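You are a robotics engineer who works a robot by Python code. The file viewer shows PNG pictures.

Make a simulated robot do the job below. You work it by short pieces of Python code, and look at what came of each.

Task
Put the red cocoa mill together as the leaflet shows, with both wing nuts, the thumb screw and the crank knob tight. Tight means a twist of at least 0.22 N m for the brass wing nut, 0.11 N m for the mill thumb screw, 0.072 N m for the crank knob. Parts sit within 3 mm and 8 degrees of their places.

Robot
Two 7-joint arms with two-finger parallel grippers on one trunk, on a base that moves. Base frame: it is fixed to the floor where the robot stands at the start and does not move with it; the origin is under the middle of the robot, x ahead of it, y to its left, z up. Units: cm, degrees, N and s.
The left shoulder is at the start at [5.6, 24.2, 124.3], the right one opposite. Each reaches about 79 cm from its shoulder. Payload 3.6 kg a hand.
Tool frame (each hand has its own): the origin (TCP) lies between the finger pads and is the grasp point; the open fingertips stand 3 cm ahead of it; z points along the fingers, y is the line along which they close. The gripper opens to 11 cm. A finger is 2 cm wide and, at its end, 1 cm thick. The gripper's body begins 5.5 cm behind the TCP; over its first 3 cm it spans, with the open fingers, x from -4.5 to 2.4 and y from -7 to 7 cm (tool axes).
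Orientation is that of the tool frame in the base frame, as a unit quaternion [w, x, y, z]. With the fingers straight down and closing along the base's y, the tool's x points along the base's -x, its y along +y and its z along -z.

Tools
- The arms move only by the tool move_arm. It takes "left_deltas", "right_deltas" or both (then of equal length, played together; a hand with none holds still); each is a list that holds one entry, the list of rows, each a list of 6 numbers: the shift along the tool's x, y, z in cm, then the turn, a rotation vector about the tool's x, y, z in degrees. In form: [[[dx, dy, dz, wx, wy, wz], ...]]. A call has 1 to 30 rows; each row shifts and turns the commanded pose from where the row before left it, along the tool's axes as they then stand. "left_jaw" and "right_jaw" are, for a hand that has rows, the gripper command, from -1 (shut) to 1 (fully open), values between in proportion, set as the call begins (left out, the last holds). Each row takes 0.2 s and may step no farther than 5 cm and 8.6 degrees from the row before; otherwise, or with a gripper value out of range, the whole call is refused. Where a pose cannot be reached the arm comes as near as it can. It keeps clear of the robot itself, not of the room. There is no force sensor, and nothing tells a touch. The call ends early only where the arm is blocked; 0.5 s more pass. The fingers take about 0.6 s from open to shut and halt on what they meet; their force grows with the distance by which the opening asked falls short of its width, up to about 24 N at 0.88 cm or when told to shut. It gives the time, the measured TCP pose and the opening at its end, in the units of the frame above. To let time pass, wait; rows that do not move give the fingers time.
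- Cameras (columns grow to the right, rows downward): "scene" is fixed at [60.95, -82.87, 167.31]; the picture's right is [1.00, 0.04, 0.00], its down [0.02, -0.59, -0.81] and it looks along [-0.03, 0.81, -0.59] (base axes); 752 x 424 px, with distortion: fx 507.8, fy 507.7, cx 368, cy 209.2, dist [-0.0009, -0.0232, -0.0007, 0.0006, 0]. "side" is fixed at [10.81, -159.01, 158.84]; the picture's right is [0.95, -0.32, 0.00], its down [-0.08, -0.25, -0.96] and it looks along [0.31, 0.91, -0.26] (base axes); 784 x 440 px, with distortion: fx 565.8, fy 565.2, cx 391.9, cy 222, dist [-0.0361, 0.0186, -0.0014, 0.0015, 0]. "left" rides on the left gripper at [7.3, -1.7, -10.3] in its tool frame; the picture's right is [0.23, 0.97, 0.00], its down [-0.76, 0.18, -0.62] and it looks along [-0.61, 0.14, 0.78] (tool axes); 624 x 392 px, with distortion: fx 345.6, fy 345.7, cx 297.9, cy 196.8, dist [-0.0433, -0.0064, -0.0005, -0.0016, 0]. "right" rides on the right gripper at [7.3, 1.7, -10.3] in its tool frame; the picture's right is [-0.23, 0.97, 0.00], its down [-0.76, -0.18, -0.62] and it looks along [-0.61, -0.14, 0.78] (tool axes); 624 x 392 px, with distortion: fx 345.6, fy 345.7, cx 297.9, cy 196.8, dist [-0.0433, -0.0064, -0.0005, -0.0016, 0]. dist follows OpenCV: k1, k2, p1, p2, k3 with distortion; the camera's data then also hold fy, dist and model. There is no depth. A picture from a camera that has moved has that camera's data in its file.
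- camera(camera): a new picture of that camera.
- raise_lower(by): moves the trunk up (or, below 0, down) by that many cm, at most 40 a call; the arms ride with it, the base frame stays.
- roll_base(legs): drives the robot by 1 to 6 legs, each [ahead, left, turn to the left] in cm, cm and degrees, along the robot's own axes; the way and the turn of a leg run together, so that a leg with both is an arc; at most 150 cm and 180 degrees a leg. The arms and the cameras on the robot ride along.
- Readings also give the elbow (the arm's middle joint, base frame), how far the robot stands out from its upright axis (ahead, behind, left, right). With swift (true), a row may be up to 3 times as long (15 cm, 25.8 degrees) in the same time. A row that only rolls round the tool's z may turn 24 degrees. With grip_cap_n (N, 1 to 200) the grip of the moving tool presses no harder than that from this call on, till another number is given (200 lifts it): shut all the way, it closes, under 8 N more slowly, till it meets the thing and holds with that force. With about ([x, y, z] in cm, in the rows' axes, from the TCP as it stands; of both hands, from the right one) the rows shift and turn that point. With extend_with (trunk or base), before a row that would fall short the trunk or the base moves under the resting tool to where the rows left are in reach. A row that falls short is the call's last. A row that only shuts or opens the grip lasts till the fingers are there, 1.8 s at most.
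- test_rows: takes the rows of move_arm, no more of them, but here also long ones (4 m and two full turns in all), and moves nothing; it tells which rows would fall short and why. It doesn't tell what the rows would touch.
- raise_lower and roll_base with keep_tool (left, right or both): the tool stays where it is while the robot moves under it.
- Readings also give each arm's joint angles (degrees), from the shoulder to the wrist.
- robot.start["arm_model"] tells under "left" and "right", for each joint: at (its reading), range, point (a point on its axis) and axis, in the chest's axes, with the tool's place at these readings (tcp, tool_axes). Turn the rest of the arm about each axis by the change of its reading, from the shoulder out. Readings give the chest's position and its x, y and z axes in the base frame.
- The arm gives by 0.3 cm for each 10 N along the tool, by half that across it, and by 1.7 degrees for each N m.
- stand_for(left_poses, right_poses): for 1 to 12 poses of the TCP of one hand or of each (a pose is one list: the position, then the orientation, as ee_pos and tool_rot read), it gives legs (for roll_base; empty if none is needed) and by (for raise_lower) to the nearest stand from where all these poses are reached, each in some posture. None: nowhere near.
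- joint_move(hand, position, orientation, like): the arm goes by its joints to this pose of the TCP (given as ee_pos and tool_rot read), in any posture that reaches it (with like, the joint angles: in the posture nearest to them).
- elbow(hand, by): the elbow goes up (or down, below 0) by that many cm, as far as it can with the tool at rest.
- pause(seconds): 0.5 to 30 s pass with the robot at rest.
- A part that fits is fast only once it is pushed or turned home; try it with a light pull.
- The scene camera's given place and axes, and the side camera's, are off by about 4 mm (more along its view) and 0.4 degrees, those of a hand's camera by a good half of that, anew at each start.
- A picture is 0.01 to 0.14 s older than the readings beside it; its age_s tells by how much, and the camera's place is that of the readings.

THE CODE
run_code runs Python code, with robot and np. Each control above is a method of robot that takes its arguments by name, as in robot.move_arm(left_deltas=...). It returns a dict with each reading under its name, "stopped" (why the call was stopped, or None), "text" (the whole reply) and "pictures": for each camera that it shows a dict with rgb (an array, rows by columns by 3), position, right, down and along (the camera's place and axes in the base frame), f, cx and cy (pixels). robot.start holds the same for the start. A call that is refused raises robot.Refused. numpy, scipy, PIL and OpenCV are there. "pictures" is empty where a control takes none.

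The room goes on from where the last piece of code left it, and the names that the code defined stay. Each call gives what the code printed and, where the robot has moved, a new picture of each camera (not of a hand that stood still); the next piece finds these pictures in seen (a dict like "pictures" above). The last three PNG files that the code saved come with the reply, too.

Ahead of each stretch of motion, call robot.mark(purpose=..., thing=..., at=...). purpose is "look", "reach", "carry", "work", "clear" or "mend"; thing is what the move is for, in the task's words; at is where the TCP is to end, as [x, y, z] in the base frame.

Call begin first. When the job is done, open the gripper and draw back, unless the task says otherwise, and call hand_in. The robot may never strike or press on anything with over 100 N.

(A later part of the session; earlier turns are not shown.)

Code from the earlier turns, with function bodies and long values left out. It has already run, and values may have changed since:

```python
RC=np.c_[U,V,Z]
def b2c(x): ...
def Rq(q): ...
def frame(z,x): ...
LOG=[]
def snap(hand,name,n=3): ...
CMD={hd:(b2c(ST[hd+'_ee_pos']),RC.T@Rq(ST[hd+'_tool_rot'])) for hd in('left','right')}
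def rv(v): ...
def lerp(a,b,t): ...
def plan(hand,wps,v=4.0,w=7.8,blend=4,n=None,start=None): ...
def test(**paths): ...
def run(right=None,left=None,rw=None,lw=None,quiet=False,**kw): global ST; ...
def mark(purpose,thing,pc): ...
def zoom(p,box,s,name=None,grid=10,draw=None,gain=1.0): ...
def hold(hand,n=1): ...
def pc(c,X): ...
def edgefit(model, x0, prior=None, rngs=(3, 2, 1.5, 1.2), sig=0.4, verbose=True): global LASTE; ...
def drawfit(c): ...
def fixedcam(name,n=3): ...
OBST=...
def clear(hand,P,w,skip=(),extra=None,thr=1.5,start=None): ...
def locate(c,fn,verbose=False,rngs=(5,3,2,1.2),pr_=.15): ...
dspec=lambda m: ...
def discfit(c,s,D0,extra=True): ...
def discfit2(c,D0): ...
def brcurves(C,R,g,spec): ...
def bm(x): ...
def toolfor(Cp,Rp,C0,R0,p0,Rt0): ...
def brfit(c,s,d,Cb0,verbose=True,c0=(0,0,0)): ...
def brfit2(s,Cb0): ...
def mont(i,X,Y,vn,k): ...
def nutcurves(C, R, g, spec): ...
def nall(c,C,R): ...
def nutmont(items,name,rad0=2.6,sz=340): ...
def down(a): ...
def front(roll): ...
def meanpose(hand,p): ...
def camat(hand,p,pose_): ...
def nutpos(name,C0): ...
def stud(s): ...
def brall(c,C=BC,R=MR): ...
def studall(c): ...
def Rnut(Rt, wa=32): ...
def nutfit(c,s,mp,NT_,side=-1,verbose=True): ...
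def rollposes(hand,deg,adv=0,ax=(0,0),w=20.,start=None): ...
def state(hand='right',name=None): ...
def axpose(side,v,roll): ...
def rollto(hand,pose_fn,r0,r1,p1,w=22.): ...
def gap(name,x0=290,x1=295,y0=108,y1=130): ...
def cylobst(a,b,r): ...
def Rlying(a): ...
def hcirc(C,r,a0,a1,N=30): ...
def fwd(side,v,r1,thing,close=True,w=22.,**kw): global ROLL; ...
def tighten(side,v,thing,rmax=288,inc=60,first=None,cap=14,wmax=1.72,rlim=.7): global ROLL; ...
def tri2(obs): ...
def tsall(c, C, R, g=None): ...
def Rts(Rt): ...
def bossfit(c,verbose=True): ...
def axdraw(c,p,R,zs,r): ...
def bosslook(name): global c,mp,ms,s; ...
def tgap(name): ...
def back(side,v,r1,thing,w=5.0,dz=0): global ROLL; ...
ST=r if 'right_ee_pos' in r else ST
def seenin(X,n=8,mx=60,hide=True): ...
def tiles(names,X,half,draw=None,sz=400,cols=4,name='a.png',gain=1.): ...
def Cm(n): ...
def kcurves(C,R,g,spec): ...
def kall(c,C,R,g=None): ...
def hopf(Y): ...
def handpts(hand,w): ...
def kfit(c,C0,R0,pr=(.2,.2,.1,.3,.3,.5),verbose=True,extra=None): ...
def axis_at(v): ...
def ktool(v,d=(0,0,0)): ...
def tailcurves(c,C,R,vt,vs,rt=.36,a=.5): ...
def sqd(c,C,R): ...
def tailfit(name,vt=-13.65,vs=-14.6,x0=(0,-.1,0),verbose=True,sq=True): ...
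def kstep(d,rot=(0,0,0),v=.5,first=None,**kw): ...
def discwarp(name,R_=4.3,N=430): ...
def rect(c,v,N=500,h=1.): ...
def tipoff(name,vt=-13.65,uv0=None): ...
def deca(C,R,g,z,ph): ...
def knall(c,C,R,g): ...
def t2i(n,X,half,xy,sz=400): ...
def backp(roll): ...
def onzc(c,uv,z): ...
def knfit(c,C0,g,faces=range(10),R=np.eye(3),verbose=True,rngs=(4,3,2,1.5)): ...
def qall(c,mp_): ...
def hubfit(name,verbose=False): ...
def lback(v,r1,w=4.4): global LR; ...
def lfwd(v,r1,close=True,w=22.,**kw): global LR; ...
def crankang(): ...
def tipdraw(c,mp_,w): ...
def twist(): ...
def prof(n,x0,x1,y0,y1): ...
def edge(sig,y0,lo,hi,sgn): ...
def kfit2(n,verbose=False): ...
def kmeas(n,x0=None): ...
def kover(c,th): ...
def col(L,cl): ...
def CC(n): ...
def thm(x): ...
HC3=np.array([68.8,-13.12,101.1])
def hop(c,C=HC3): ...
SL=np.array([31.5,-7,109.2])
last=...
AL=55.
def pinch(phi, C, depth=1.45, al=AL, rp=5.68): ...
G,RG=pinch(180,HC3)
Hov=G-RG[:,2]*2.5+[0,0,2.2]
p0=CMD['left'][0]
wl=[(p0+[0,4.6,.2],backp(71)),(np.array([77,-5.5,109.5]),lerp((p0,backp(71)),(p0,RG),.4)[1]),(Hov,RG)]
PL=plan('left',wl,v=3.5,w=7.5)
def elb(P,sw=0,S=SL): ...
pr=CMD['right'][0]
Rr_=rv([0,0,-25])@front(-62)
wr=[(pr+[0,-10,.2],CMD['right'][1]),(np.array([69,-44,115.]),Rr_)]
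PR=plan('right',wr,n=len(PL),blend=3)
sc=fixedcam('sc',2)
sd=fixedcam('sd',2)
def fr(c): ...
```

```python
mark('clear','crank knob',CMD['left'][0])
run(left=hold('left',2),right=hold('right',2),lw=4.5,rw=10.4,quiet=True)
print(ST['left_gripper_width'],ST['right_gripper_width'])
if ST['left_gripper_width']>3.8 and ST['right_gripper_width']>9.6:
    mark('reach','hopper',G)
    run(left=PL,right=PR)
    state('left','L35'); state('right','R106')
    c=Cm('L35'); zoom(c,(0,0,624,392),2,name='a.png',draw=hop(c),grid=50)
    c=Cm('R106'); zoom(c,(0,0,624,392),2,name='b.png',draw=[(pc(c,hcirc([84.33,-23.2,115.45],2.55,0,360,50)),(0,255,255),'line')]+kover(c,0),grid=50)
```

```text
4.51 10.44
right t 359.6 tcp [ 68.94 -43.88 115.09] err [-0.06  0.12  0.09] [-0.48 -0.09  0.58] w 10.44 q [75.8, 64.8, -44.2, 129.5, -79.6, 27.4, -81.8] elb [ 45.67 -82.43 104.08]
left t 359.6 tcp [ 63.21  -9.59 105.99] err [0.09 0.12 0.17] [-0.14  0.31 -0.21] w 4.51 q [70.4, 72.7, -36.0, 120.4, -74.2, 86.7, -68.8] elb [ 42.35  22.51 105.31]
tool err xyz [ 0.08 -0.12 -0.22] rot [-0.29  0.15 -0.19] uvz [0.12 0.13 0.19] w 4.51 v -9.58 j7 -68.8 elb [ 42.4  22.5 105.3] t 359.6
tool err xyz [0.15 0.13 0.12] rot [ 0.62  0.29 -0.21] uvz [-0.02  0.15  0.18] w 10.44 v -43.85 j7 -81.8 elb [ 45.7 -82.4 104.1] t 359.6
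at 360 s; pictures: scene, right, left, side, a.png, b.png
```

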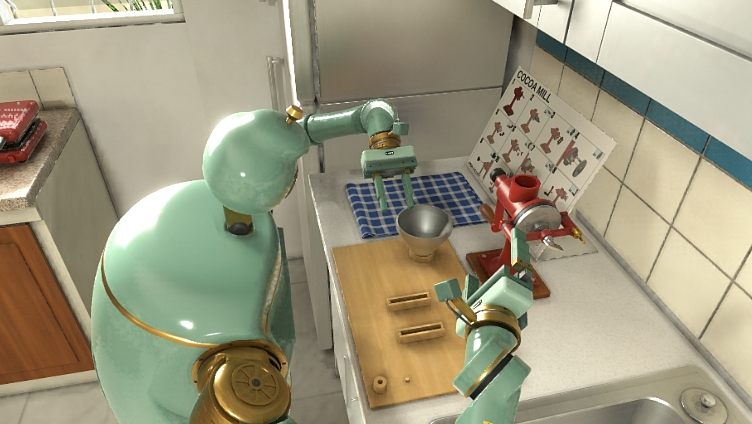

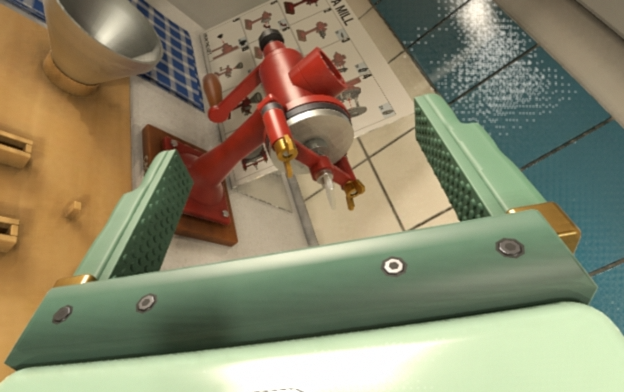

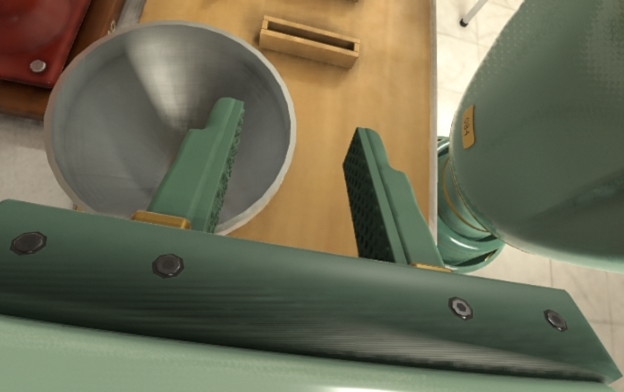

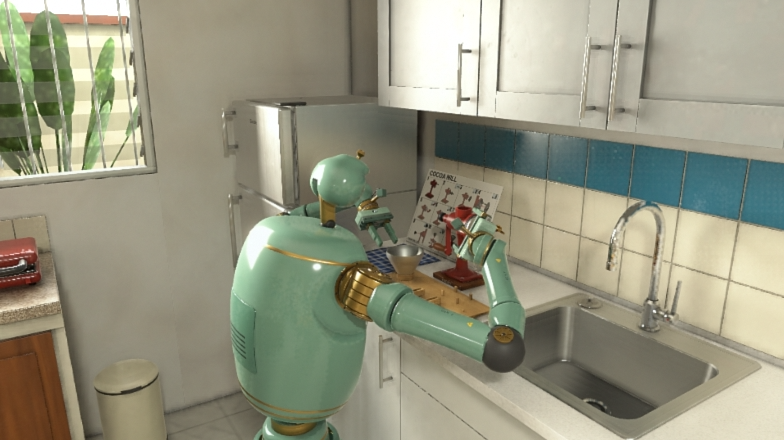

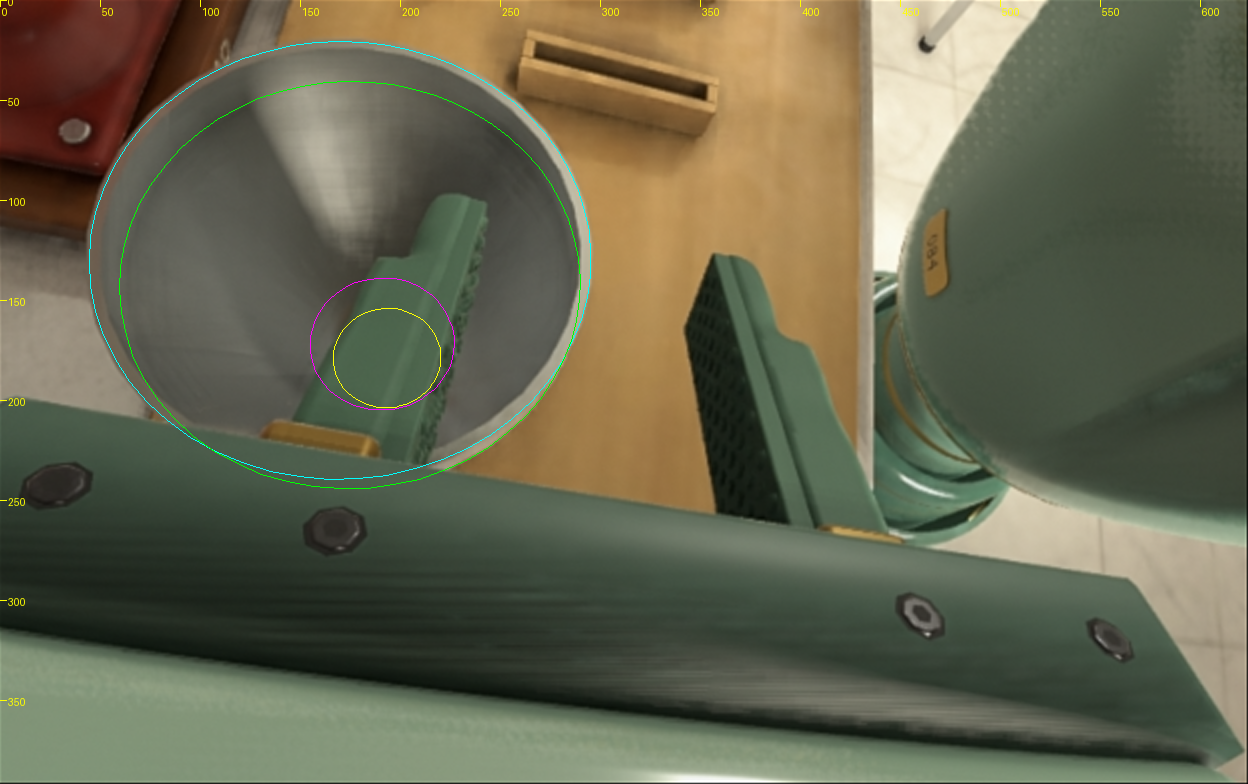

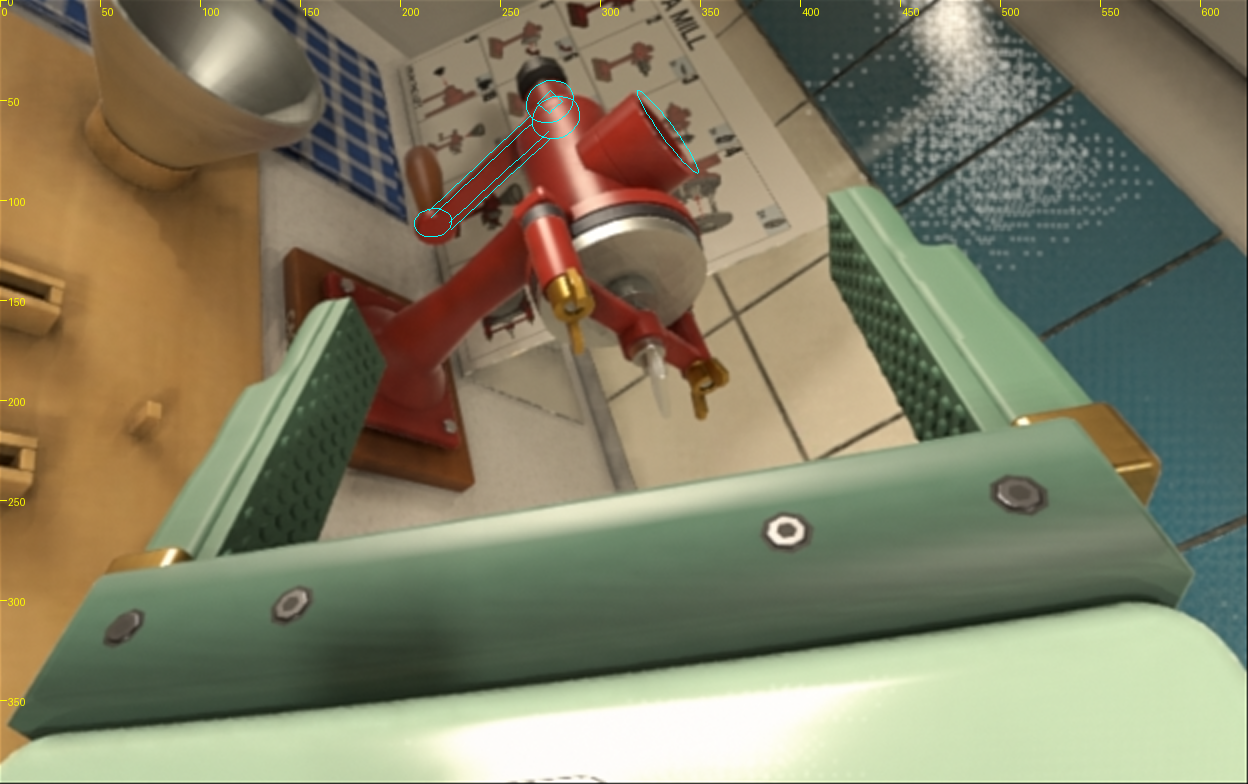

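```python
cL=Cm('L35'); cR=Cm('R106'); sc=fixedcam('sc',4); c50=CC('R50')
def O(c,**k): return dict(src=c.get('src',c),**k)
def hm(x):
    C=x[:3]
    return [(cL,hcirc(C,x[3],140,400,50),O(cL,thr=1.5,rs=.7)),(cL,hcirc(C,x[4],130,250,30),O(cL,thr=1.5,rs=.7)),
            (sc,hcirc(C,x[3],0,180,30),O(sc,thr=1.5,rs=.5)),(cR,hcirc(C,x[3],-80,10,20),O(cR,thr=1.5,rs=.7))]
xh=edgefit(hm,[68.8,-13.12,101.1,5.97,5.72],[.3,.3,.3,.1,.1])
tiles([cL,cR,sc],HC3,7.5,cols=3,sz=600,name='a.png',draw=drawfit,gain=1.3)
```

```text
fit [68.792, -13.061, 101.306, 5.944, 5.633] 
 +- [0.01, 0.012, 0.016, 0.01, 0.012] 
 res [(47, 0.01, 0.24), (30, -0.06, 0.18), (25, 0.03, 0.25), (11, -0.16, 0.44)]
at 360 s; pictures: a.png
```

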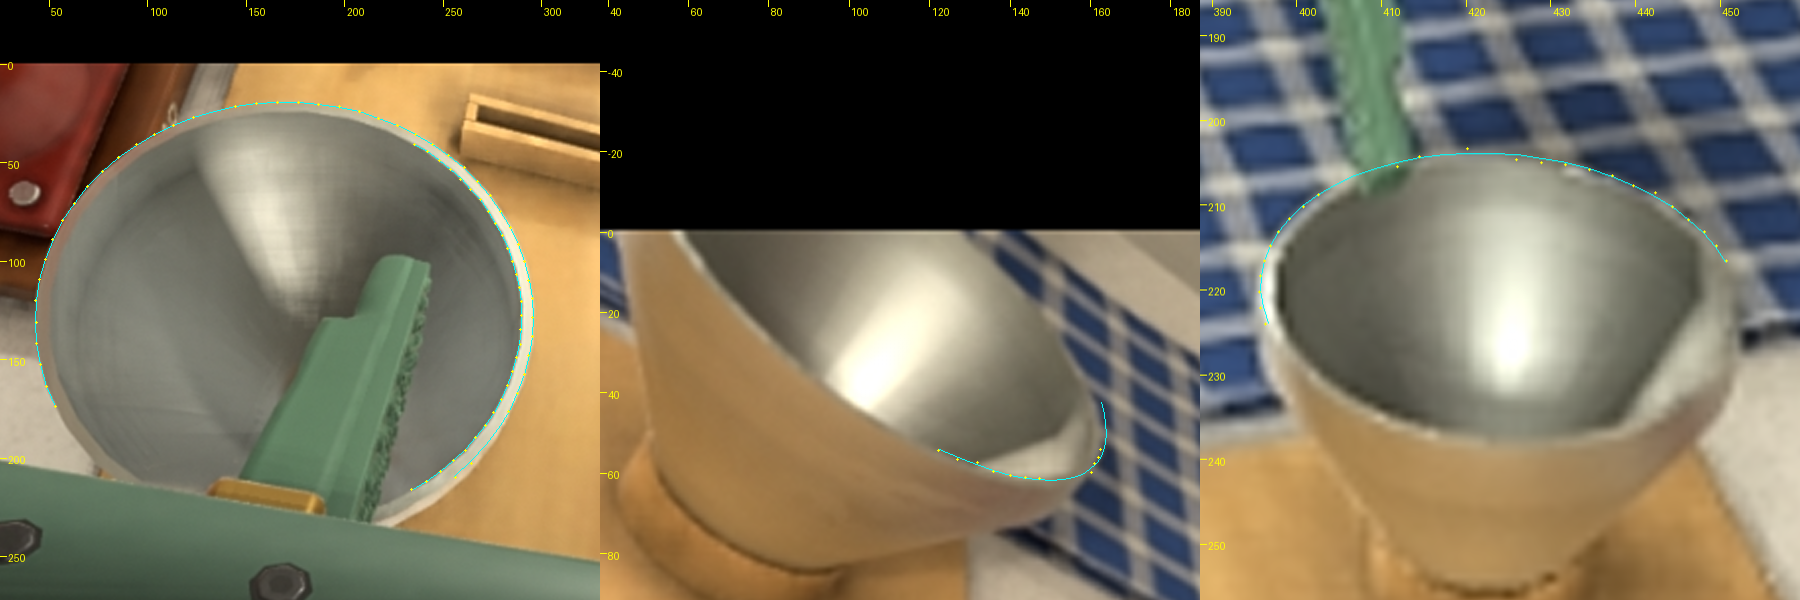

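```python
HC3=np.array([68.79,-13.06,101.22])
G,RG=pinch(180,HC3,depth=1.45)
Gc=G-np.array([.1,.1,.12])
mark('reach','hopper',Gc)
P=plan('left',[(Gc-RG[:,2]*1.2+[0,0,.8],RG),(Gc,RG)],v=1.6,blend=1)
run(left=P,lw=2.2,quiet=True)
b=state('left','L36'); print('G',G,'at',CMD['left'][0]+b[:3])
c=Cm('L36'); zoom(c,(0,0,420,300),3,name='a.png',draw=hop(c,HC3),grid=50)
```

```text
tool err xyz [ 0.17 -0.01  0.01] rot [-0.41  0.19 -0.21] uvz [ 0.01 -0.1   0.13] w 2.2 v -11.91 j7 -66.2 elb [ 42.6  22.  103.8] t 360.9
G [ 63.11 -11.7  102.31] at [ 63.02 -11.91 102.32]
at 361 s; pictures: scene, left, side, a.png
```

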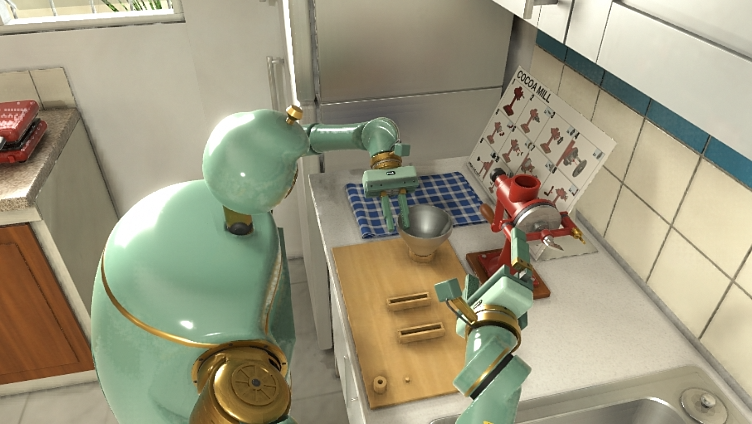

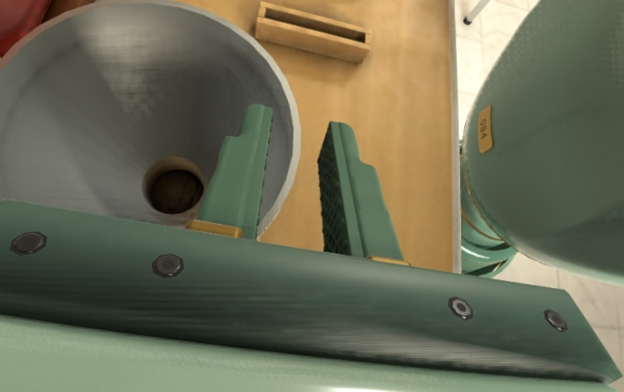

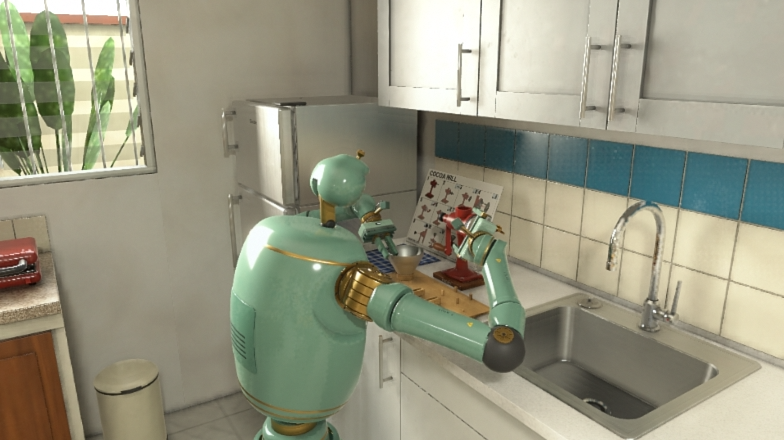

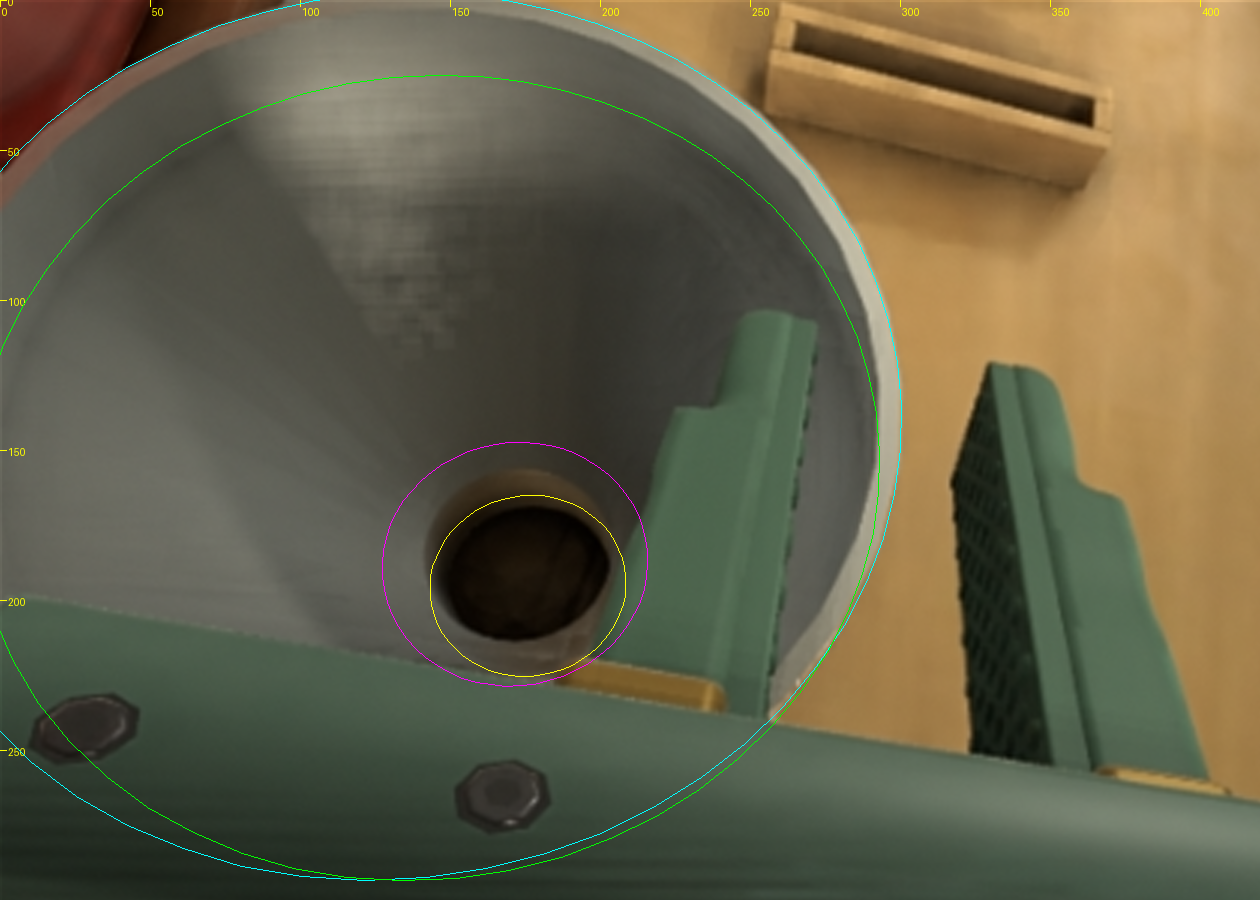

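```python
Gc2=CMD['left'][0]+[.05,.18,0]
mark('reach','hopper',Gc2)
run(left=[(Gc2,RG)]*3,lw=0,quiet=True)
b=state('left','L37'); print('at',CMD['left'][0]+b[:3])
c=Cm('L37'); zoom(c,(0,0,420,300),3,name='a.png',draw=hop(c,HC3),grid=50)
snap('right','R107'); cR=Cm('R107'); sc=fixedcam('sc',3)
tiles([cR,sc],HC3-[0,0,4],7.5,cols=2,sz=600,name='b.png',draw=lambda c:hop(c,HC3),gain=1.2)
```

```text
tool err xyz [ 0.13 -0.13 -0.03] rot [-0.3   0.25 -0.15] uvz [ 0.13 -0.05  0.13] w 0.1 v -11.67 j7 -66.9 elb [ 42.5  22.  104.1] t 362.1
at [ 63.19 -11.67 102.32]
at 362 s; pictures: scene, left, side, a.png, b.png
```

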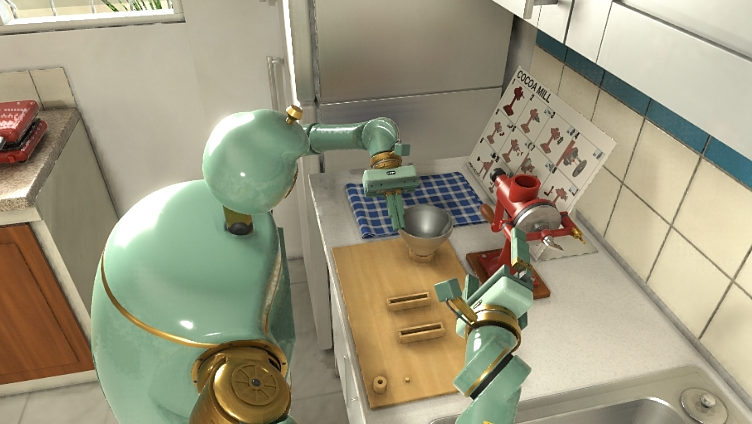

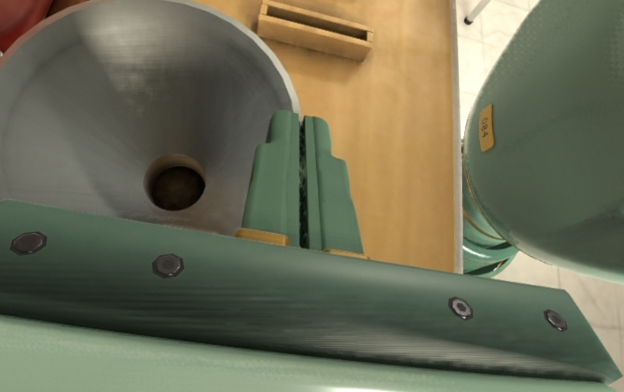

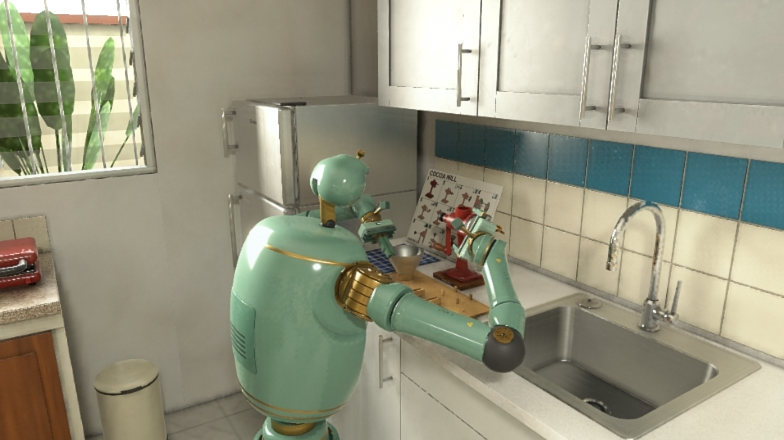

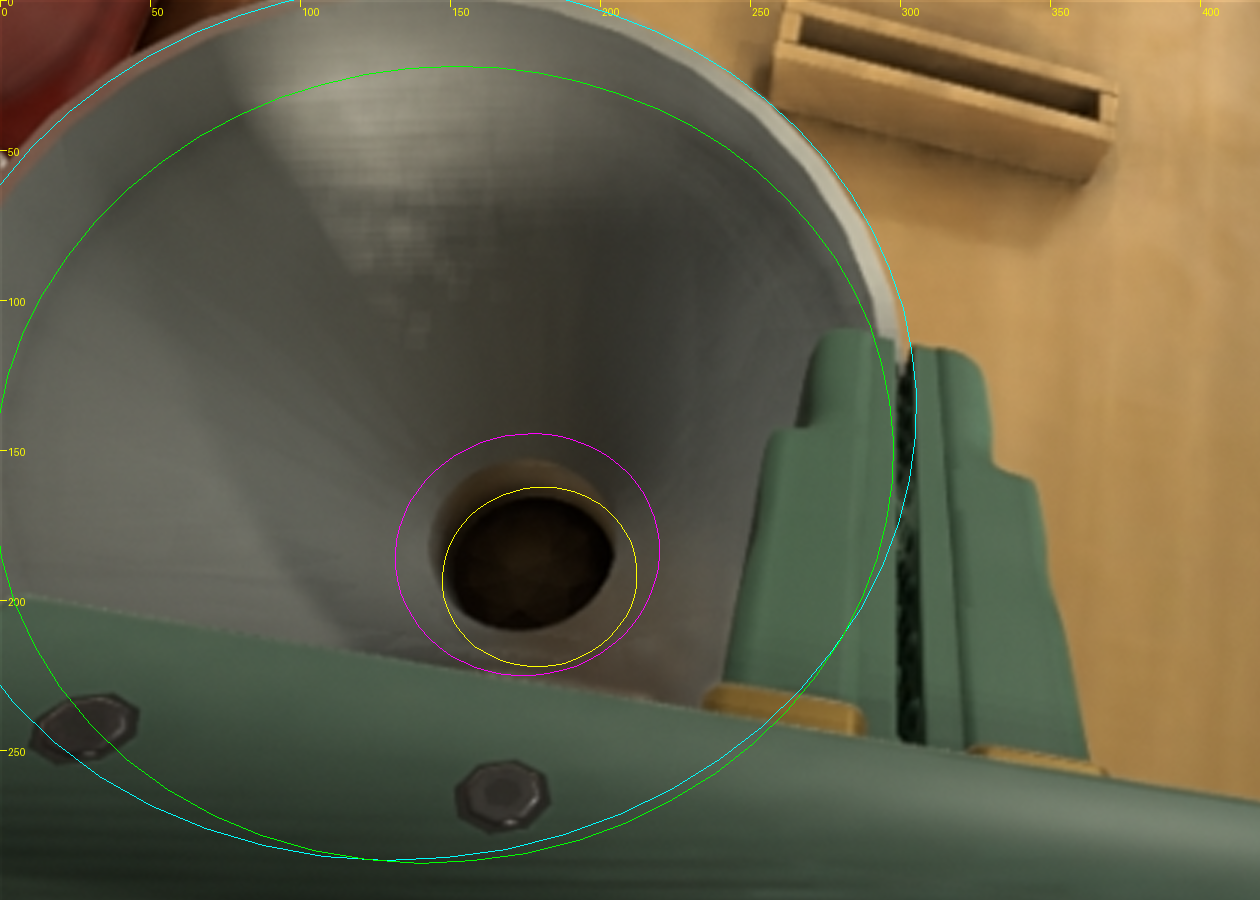

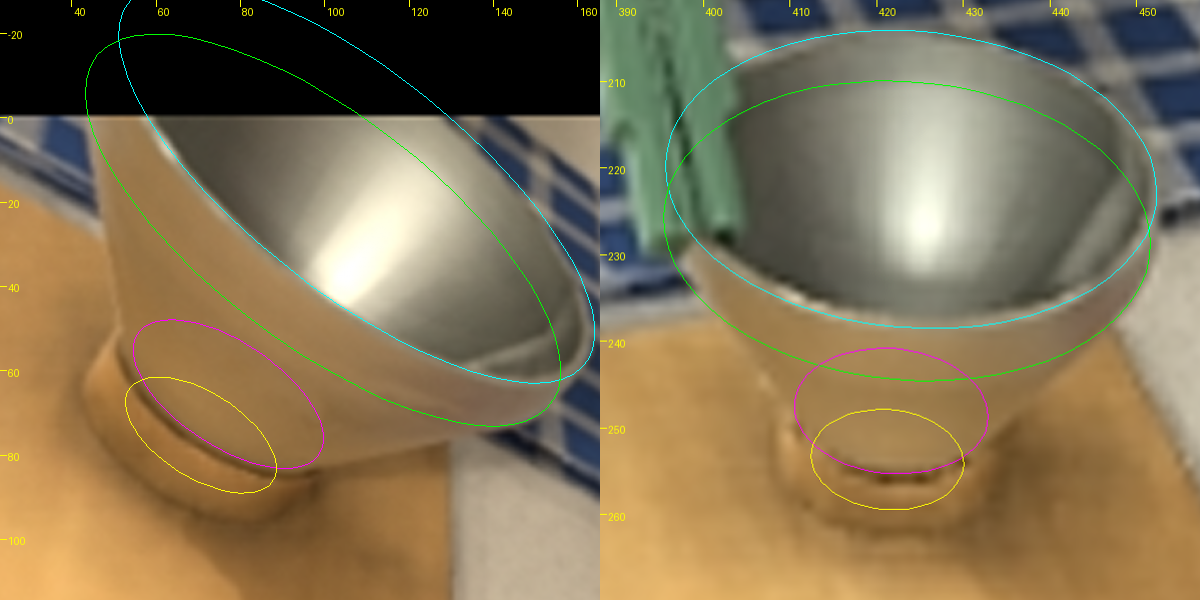

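```python
p=CMD['left'][0].copy()
mark('carry','hopper',[78.8,-23.,126.])
P=plan('left',[(p+[0,0,6.5],RG)],v=1.6)
run(left=P,quiet=True)
b=state('left','L38'); print('at',CMD['left'][0]+b[:3])
Hn=HC3+[0,0,6.5]
c=Cm('L38'); zoom(c,(0,0,420,300),3,name='a.png',draw=hop(c,Hn),grid=50)
snap('right','R108'); cR=Cm('R108'); sc=fixedcam('sc',4); sd=fixedcam('sd',4)
tiles([cR,sc,sd],Hn-[0,0,5],8,cols=3,sz=600,name='b.png',draw=lambda c:hop(c,Hn),gain=1.2)
```

```text
tool err xyz [ 0.07 -0.08 -0.2 ] rot [-0.34  0.02 -0.36] uvz [0.08 0.12 0.17] w 0.1 v -11.5 j7 -61.8 elb [ 44.5  21.5 105.6] t 363.7
at [ 63.14 -11.5  108.86]
at 364 s; pictures: scene, left, side, a.png, b.png
```

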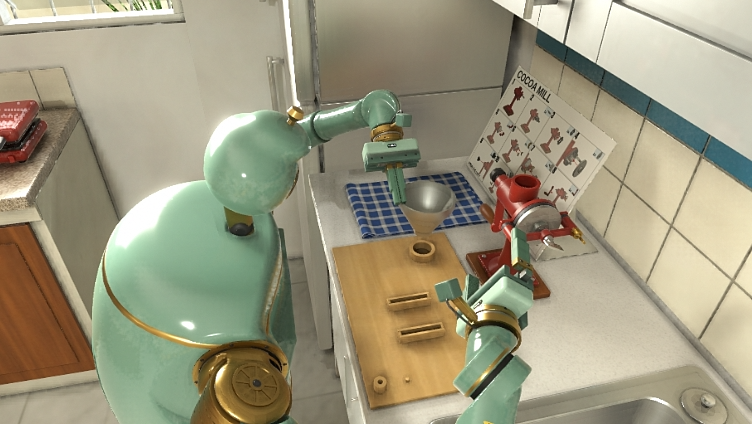

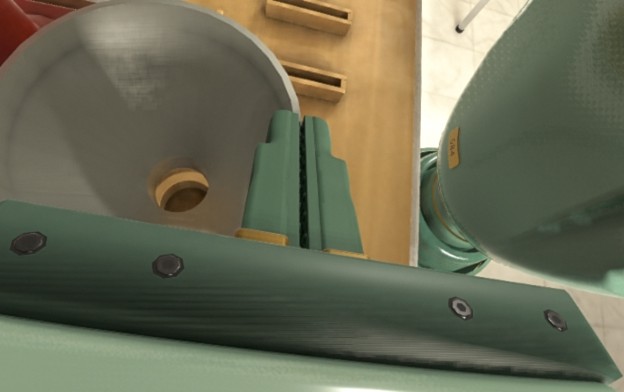

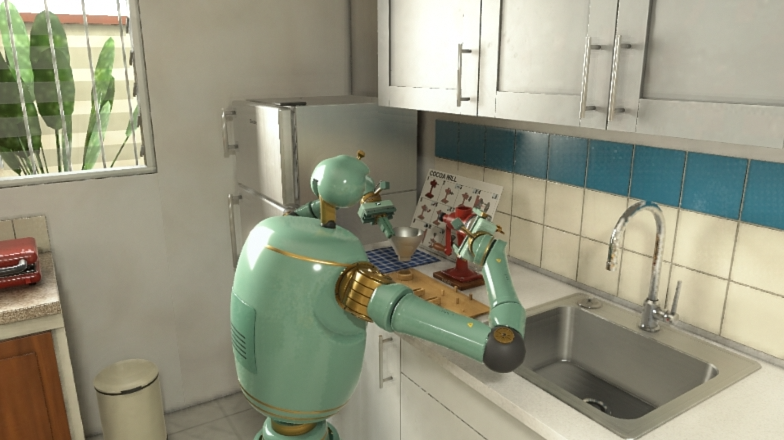

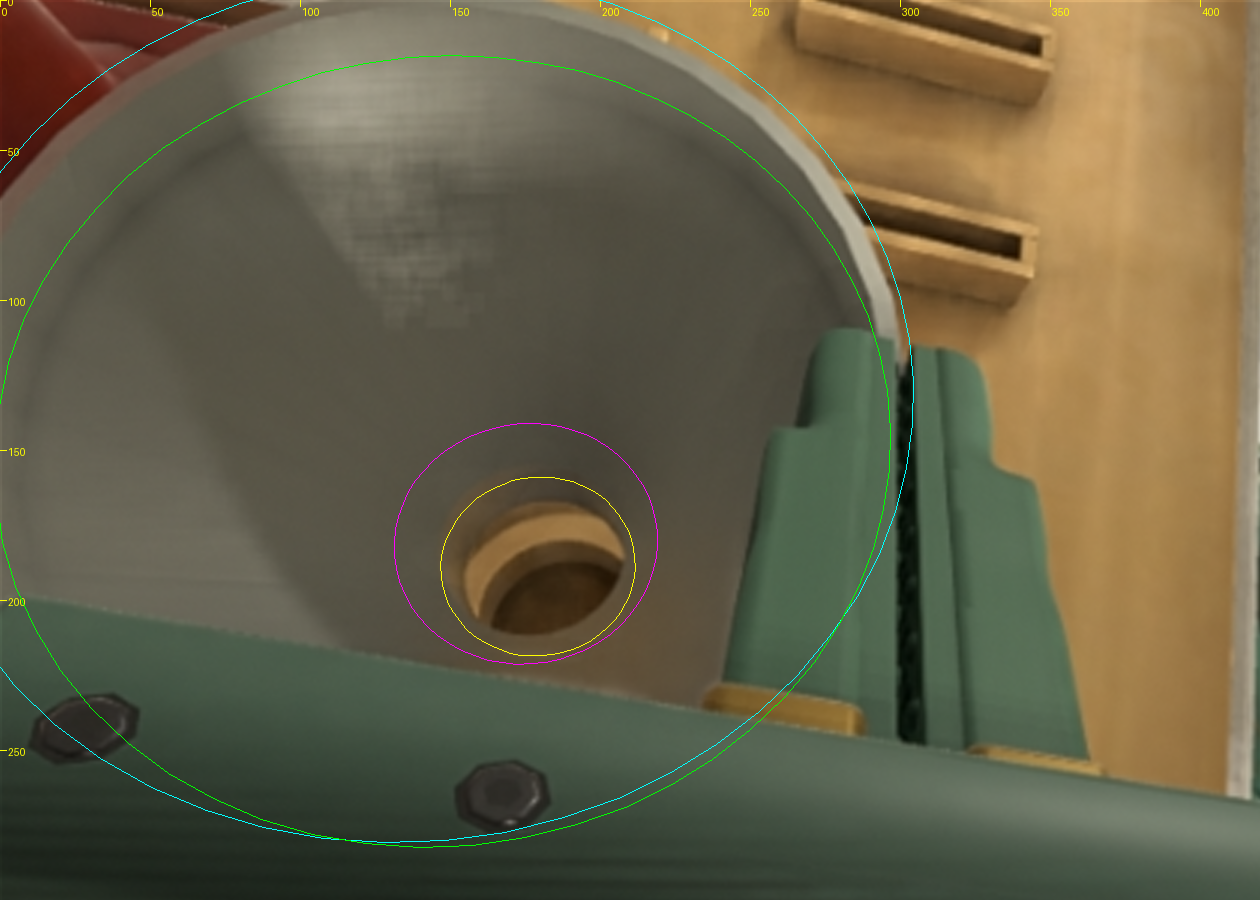

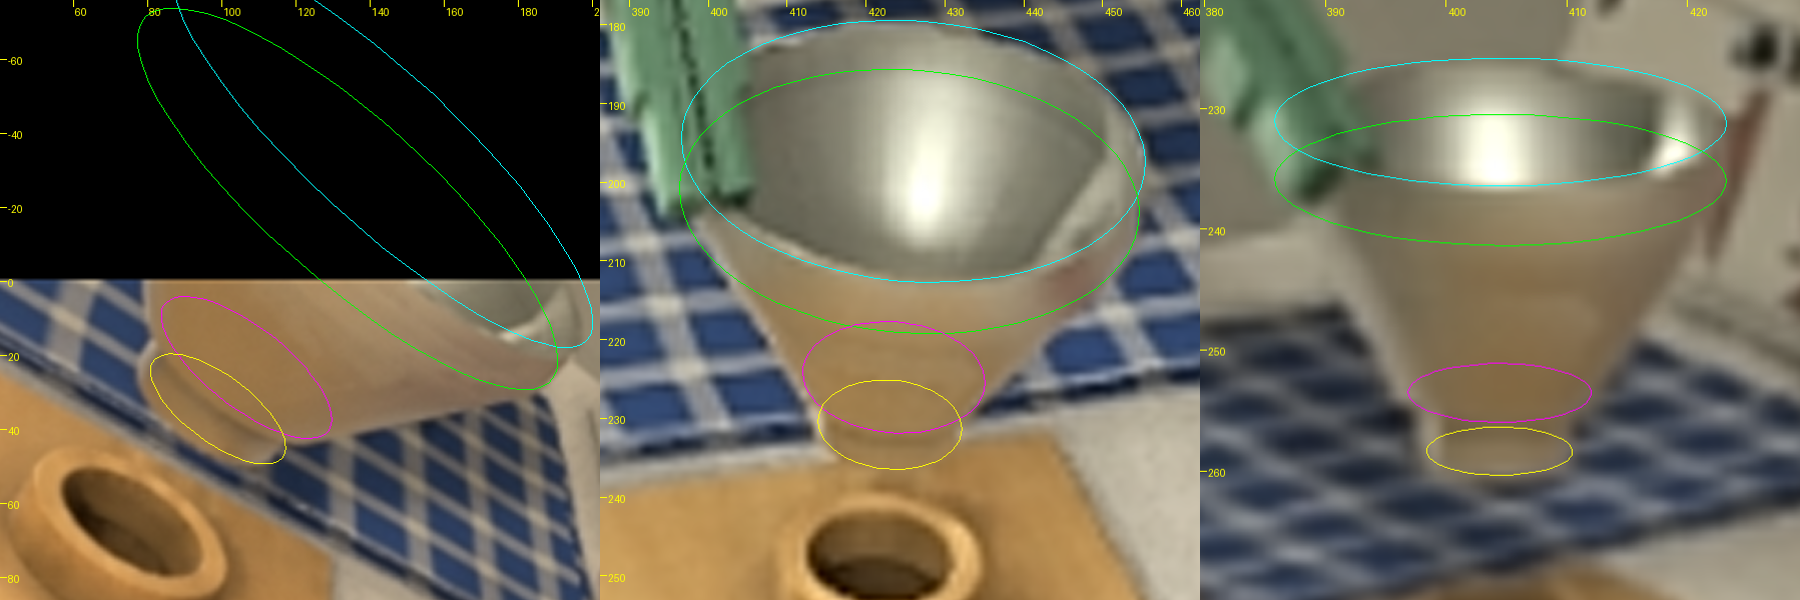

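```python
def hc(C,R,dz,r,a0,a1,N=24):
    t=np.radians(np.linspace(a0,a1,N)); return np.array(C)+np.c_[r*np.cos(t),r*np.sin(t),np.full(N,dz)]@R.T
c36=Cm('L36')
def m0(x):
    C=np.r_[x[:2],101.28]; I=np.eye(3)
    return [(c36,hc(C,I,0,5.945,150,235,24),O(c36,thr=1.5)),(c36,hc(C,I,0,5.945,285,320,12),O(c36,thr=1.5)),(c36,hc(C,I,0,5.635,150,260,24),O(c36,thr=1.5)),
            (c36,hc(C,I,x[3],x[2],60,185,16),O(c36,thr=1.5)),(c36,hc(C,I,x[3],x[2],250,380,16),O(c36,thr=.7)),(c36,hc(C,I,x[4],x[2],235,375,20),O(c36,thr=1.5))]
x0=edgefit(m0,[68.79,-13.06,1.62,-7.7,-9.4],[.2,.2,.2,.5,.5],rngs=(3,2,1.5,1.2))
zoom(c36,(130,140,220,230),8,name='a.png',draw=drawfit(c36),gain=2)
c38=Cm('L38'); cR=Cm('R108')
zoom(cR,(60,0,150,90),9,name='b.png',gain=1.3)
zoom(c38,(135,140,225,230),8,name='c.png',gain=2)
```

```text
fit [68.776, -13.089, 1.695, -7.343, -9.347] 
 +- [0.006, 0.009, 0.008, 0.037, 0.049] 
 res [(23, -0.27, 0.33), (6, -0.86, 0.21), (24, -0.24, 0.37), (16, 0.0, 0.47), (16, 0.0, 0.52), (17, 0.07, 0.28)]
at 364 s; pictures: a.png, b.png, c.png
```

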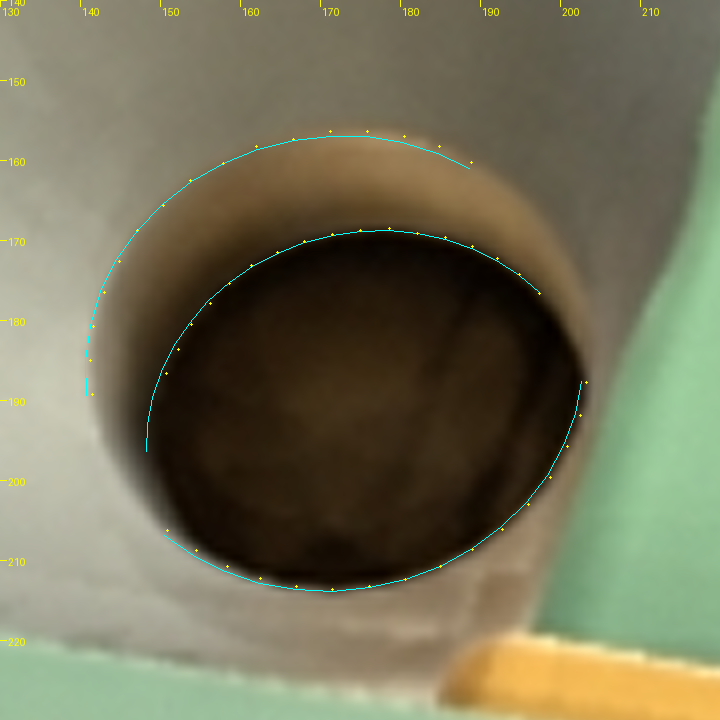

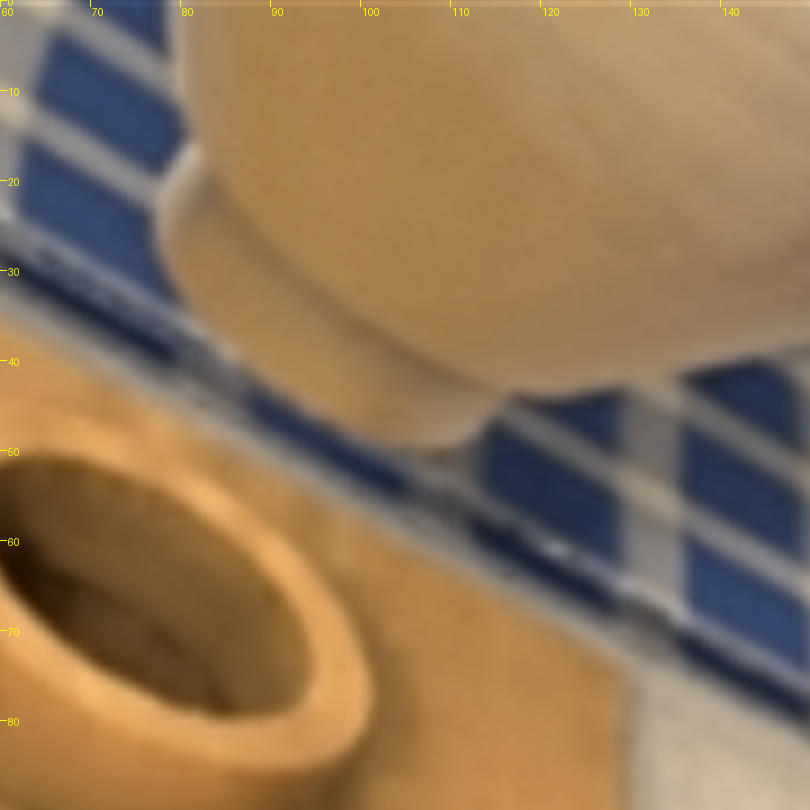

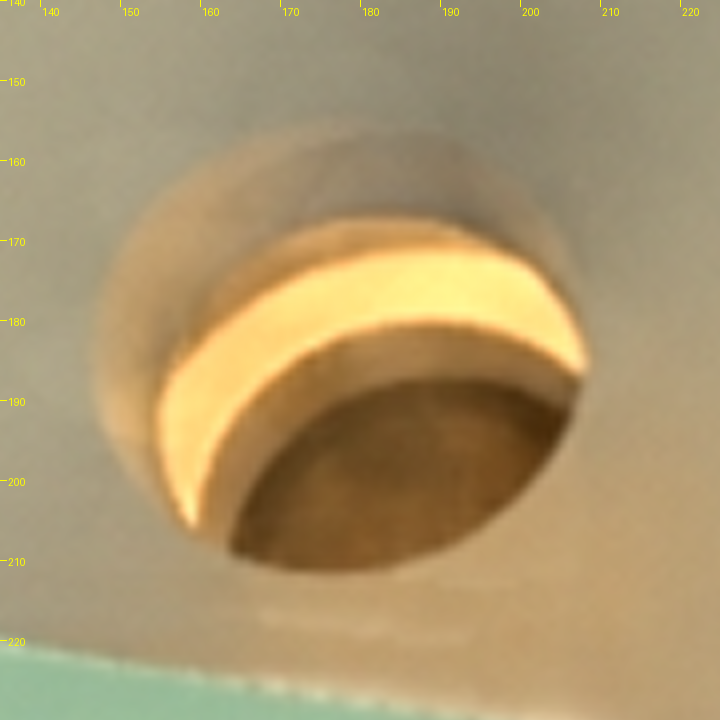

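```python
RB,ZB1,ZB0=1.695,-7.35,-9.35
def azim(R,a):  # azimuths are given relative to the hand yaw a
    return R@rv([0,0,a])
def hopL(c,C,R):
    return [(c,hc(C,R,0,5.945,195,235,16),O(c,thr=1.5)),(c,hc(C,R,0,5.945,285,318,12),O(c,thr=1.)),(c,hc(C,R,0,5.635,195,250,16),O(c,thr=1.5)),
            (c,hc(C,R,ZB1,RB,70,170,16),O(c,thr=1.5)),(c,hc(C,R,ZB1,RB,280,380,16),O(c,thr=.7)),(c,hc(C,R,ZB0,RB,235,375,20),O(c,thr=1.2,rs=.8))]
def m1(x):
    R=rv([x[3],x[4],0]); C=x[:3]; return hopL(c38,C,R)
x1=edgefit(m1,[68.75,-13.0,107.55,0,2],[.3,.3,.3,3,3],rngs=(4,3,2,1.5,1.2))
zoom(c38,(0,0,320,230),4,name='a.png',draw=drawfit(c38),gain=1.6)
Ch,Rh=x1[:3],rv([x1[3],x1[4],0])
sc=fixedcam('sc',4)
def m2(x):
    C=Ch+x[:3]
    return [(cR,hc(C,Rh,ZB0,x[3],175,355,24),O(cR,thr=1.2)),(cR,hc(C,Rh,x[5],x[4],190,350,24),O(cR,thr=.7)),(sc,hc(C,Rh,0,5.945,0,130,24),O(sc,thr=1.5,rs=.5))]
x2=edgefit(m2,[0,0,0,1.9,2.4,-7.7],[.15,.15,.15,.3,.3,.3])
tiles([cR,sc],Ch-[0,0,5],8,cols=2,sz=800,name='b.png',draw=drawfit,gain=1.3)
print('spout',Ch+Rh@[0,0,ZB0])
```

```text
fit [68.862, -12.854, 107.674, 0.003, 1.675] 
 +- [0.016, 0.035, 0.018, 0.232, 0.134] 
 res [(16, -0.11, 0.34), (6, -0.17, 0.21), (15, 0.03, 0.21), (16, 0.2, 0.16), (15, 0.25, 0.21), (19, -0.03, 0.37)]
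fit [-0.053, -0.062, -0.128, 2.02, 2.673, -7.655] 
 +- [0.036, 0.123, 0.08, 0.028, 0.051, 0.053] 
 res [(19, 0.17, 0.52), (22, -0.02, 0.34), (17, 0.35, 0.35)]
spout [ 68.59 -12.85  98.33]
at 364 s; pictures: a.png, b.png
```

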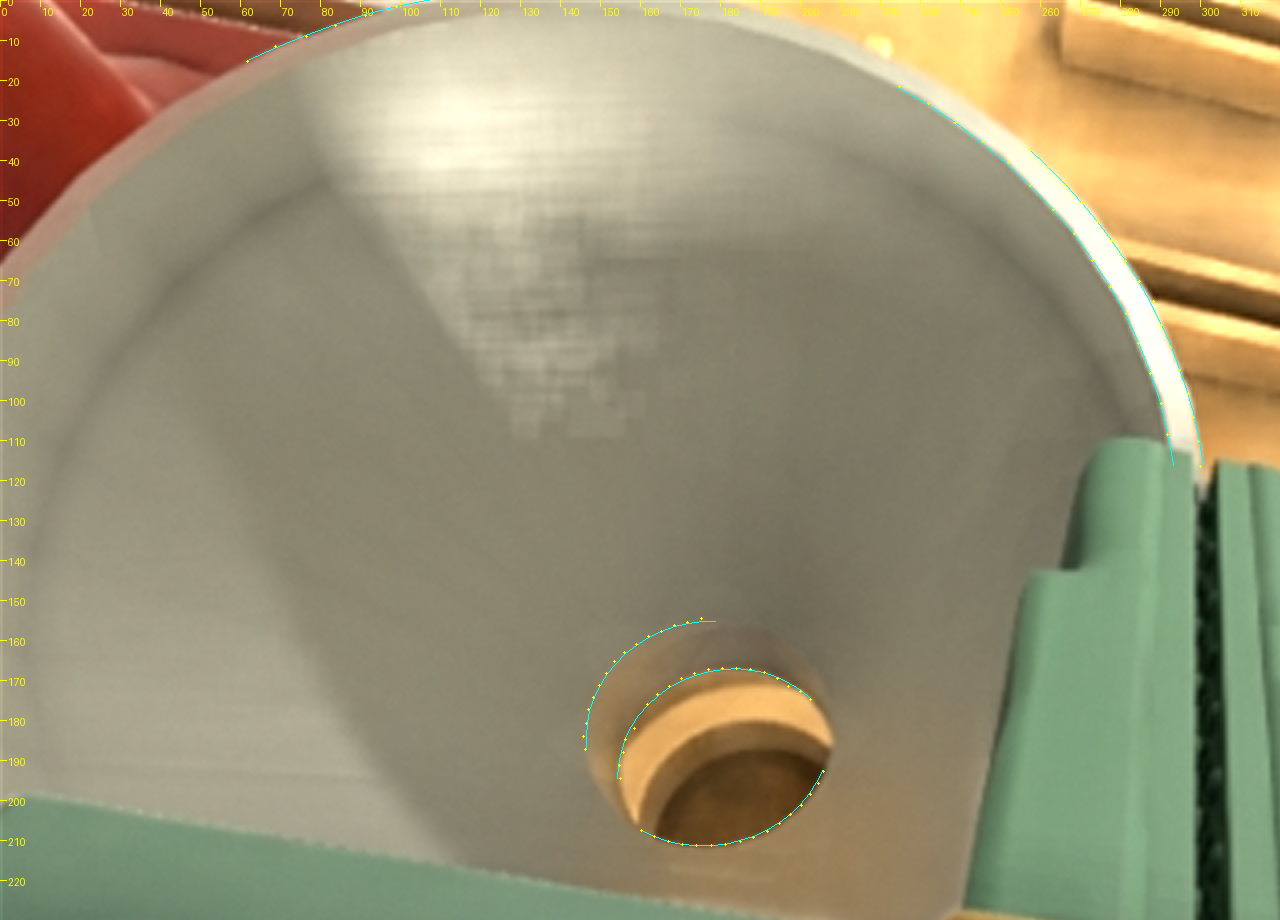

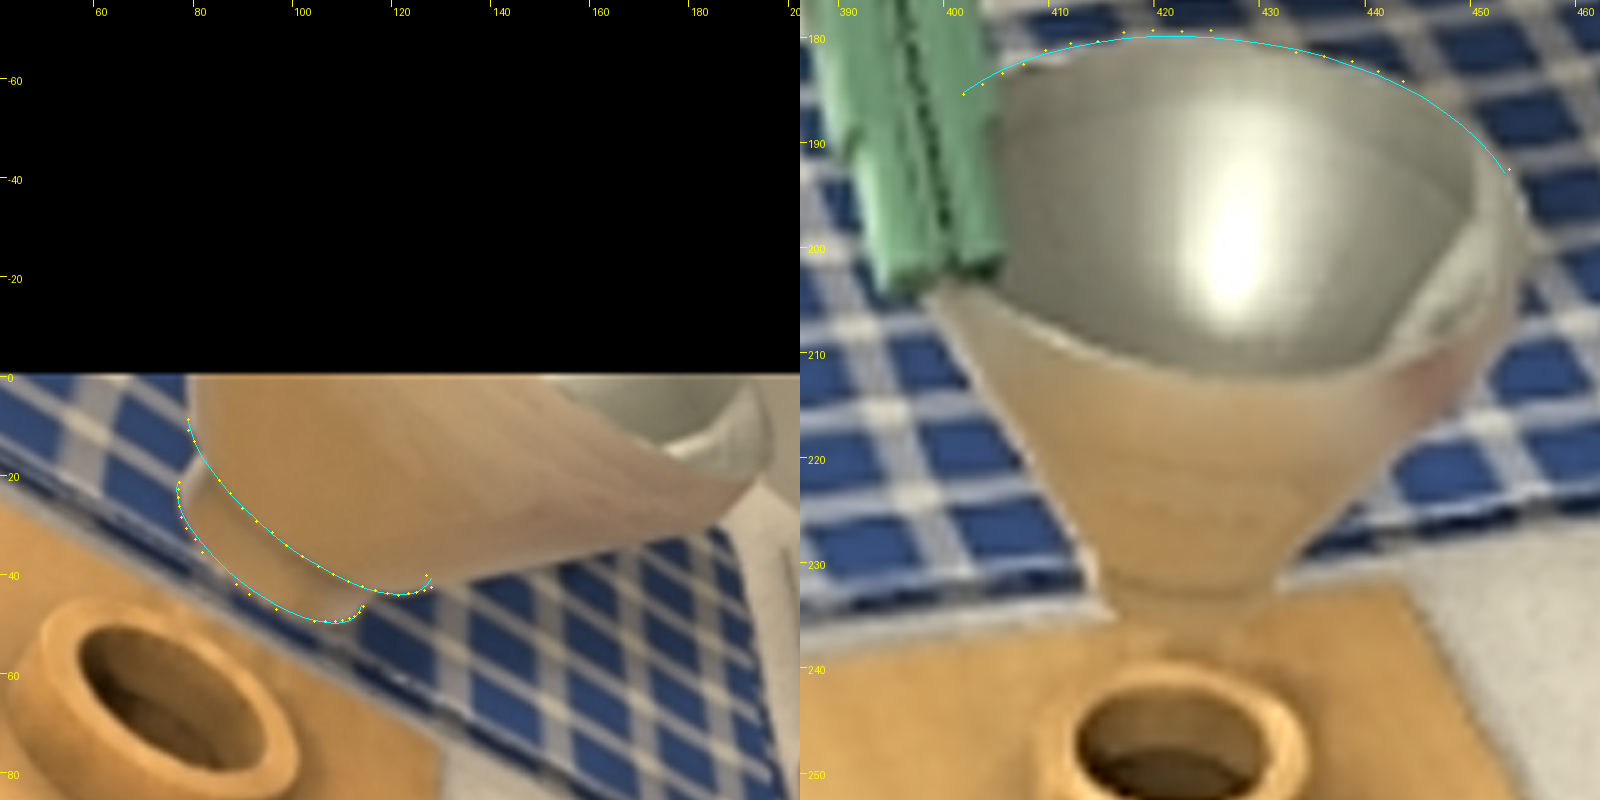

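```python
sd=fixedcam('sd',2)
def cb(c): return [(pc(c,np.linspace([u,-70,z],[u,20,z],30)),cl,'line') for u,z,cl in((73,146,(255,0,0)),(73,148,(0,255,0)),(75,146,(0,0,255)))]
zoom(sc,(470,0,752,190),4,name='a.png',draw=cb(sc),grid=20)
zoom(sd,(360,80,784,190),3.5,name='b.png',draw=cb(sd),grid=20)
H=handpts('left',.5); print({k:(v.min(0).round(1),v.max(0).round(1)) for k,v in H.items()})
```

```text
{'finger': (array([-1. , -2.8, -5.5]), array([1. , 2.8, 3. ])), 'body': (array([ -4.5,  -7. , -12. ]), array([ 3.5,  7. , -5.5])), 'wrist': (array([ -5.3,  -5.3, -25. ]), array([  5.3,   5.3, -11.5])), 'cam': (array([  6. ,  -4.1, -13.8]), array([10.6,  0.3, -9.3]))}
at 364 s; pictures: a.png, b.png
```

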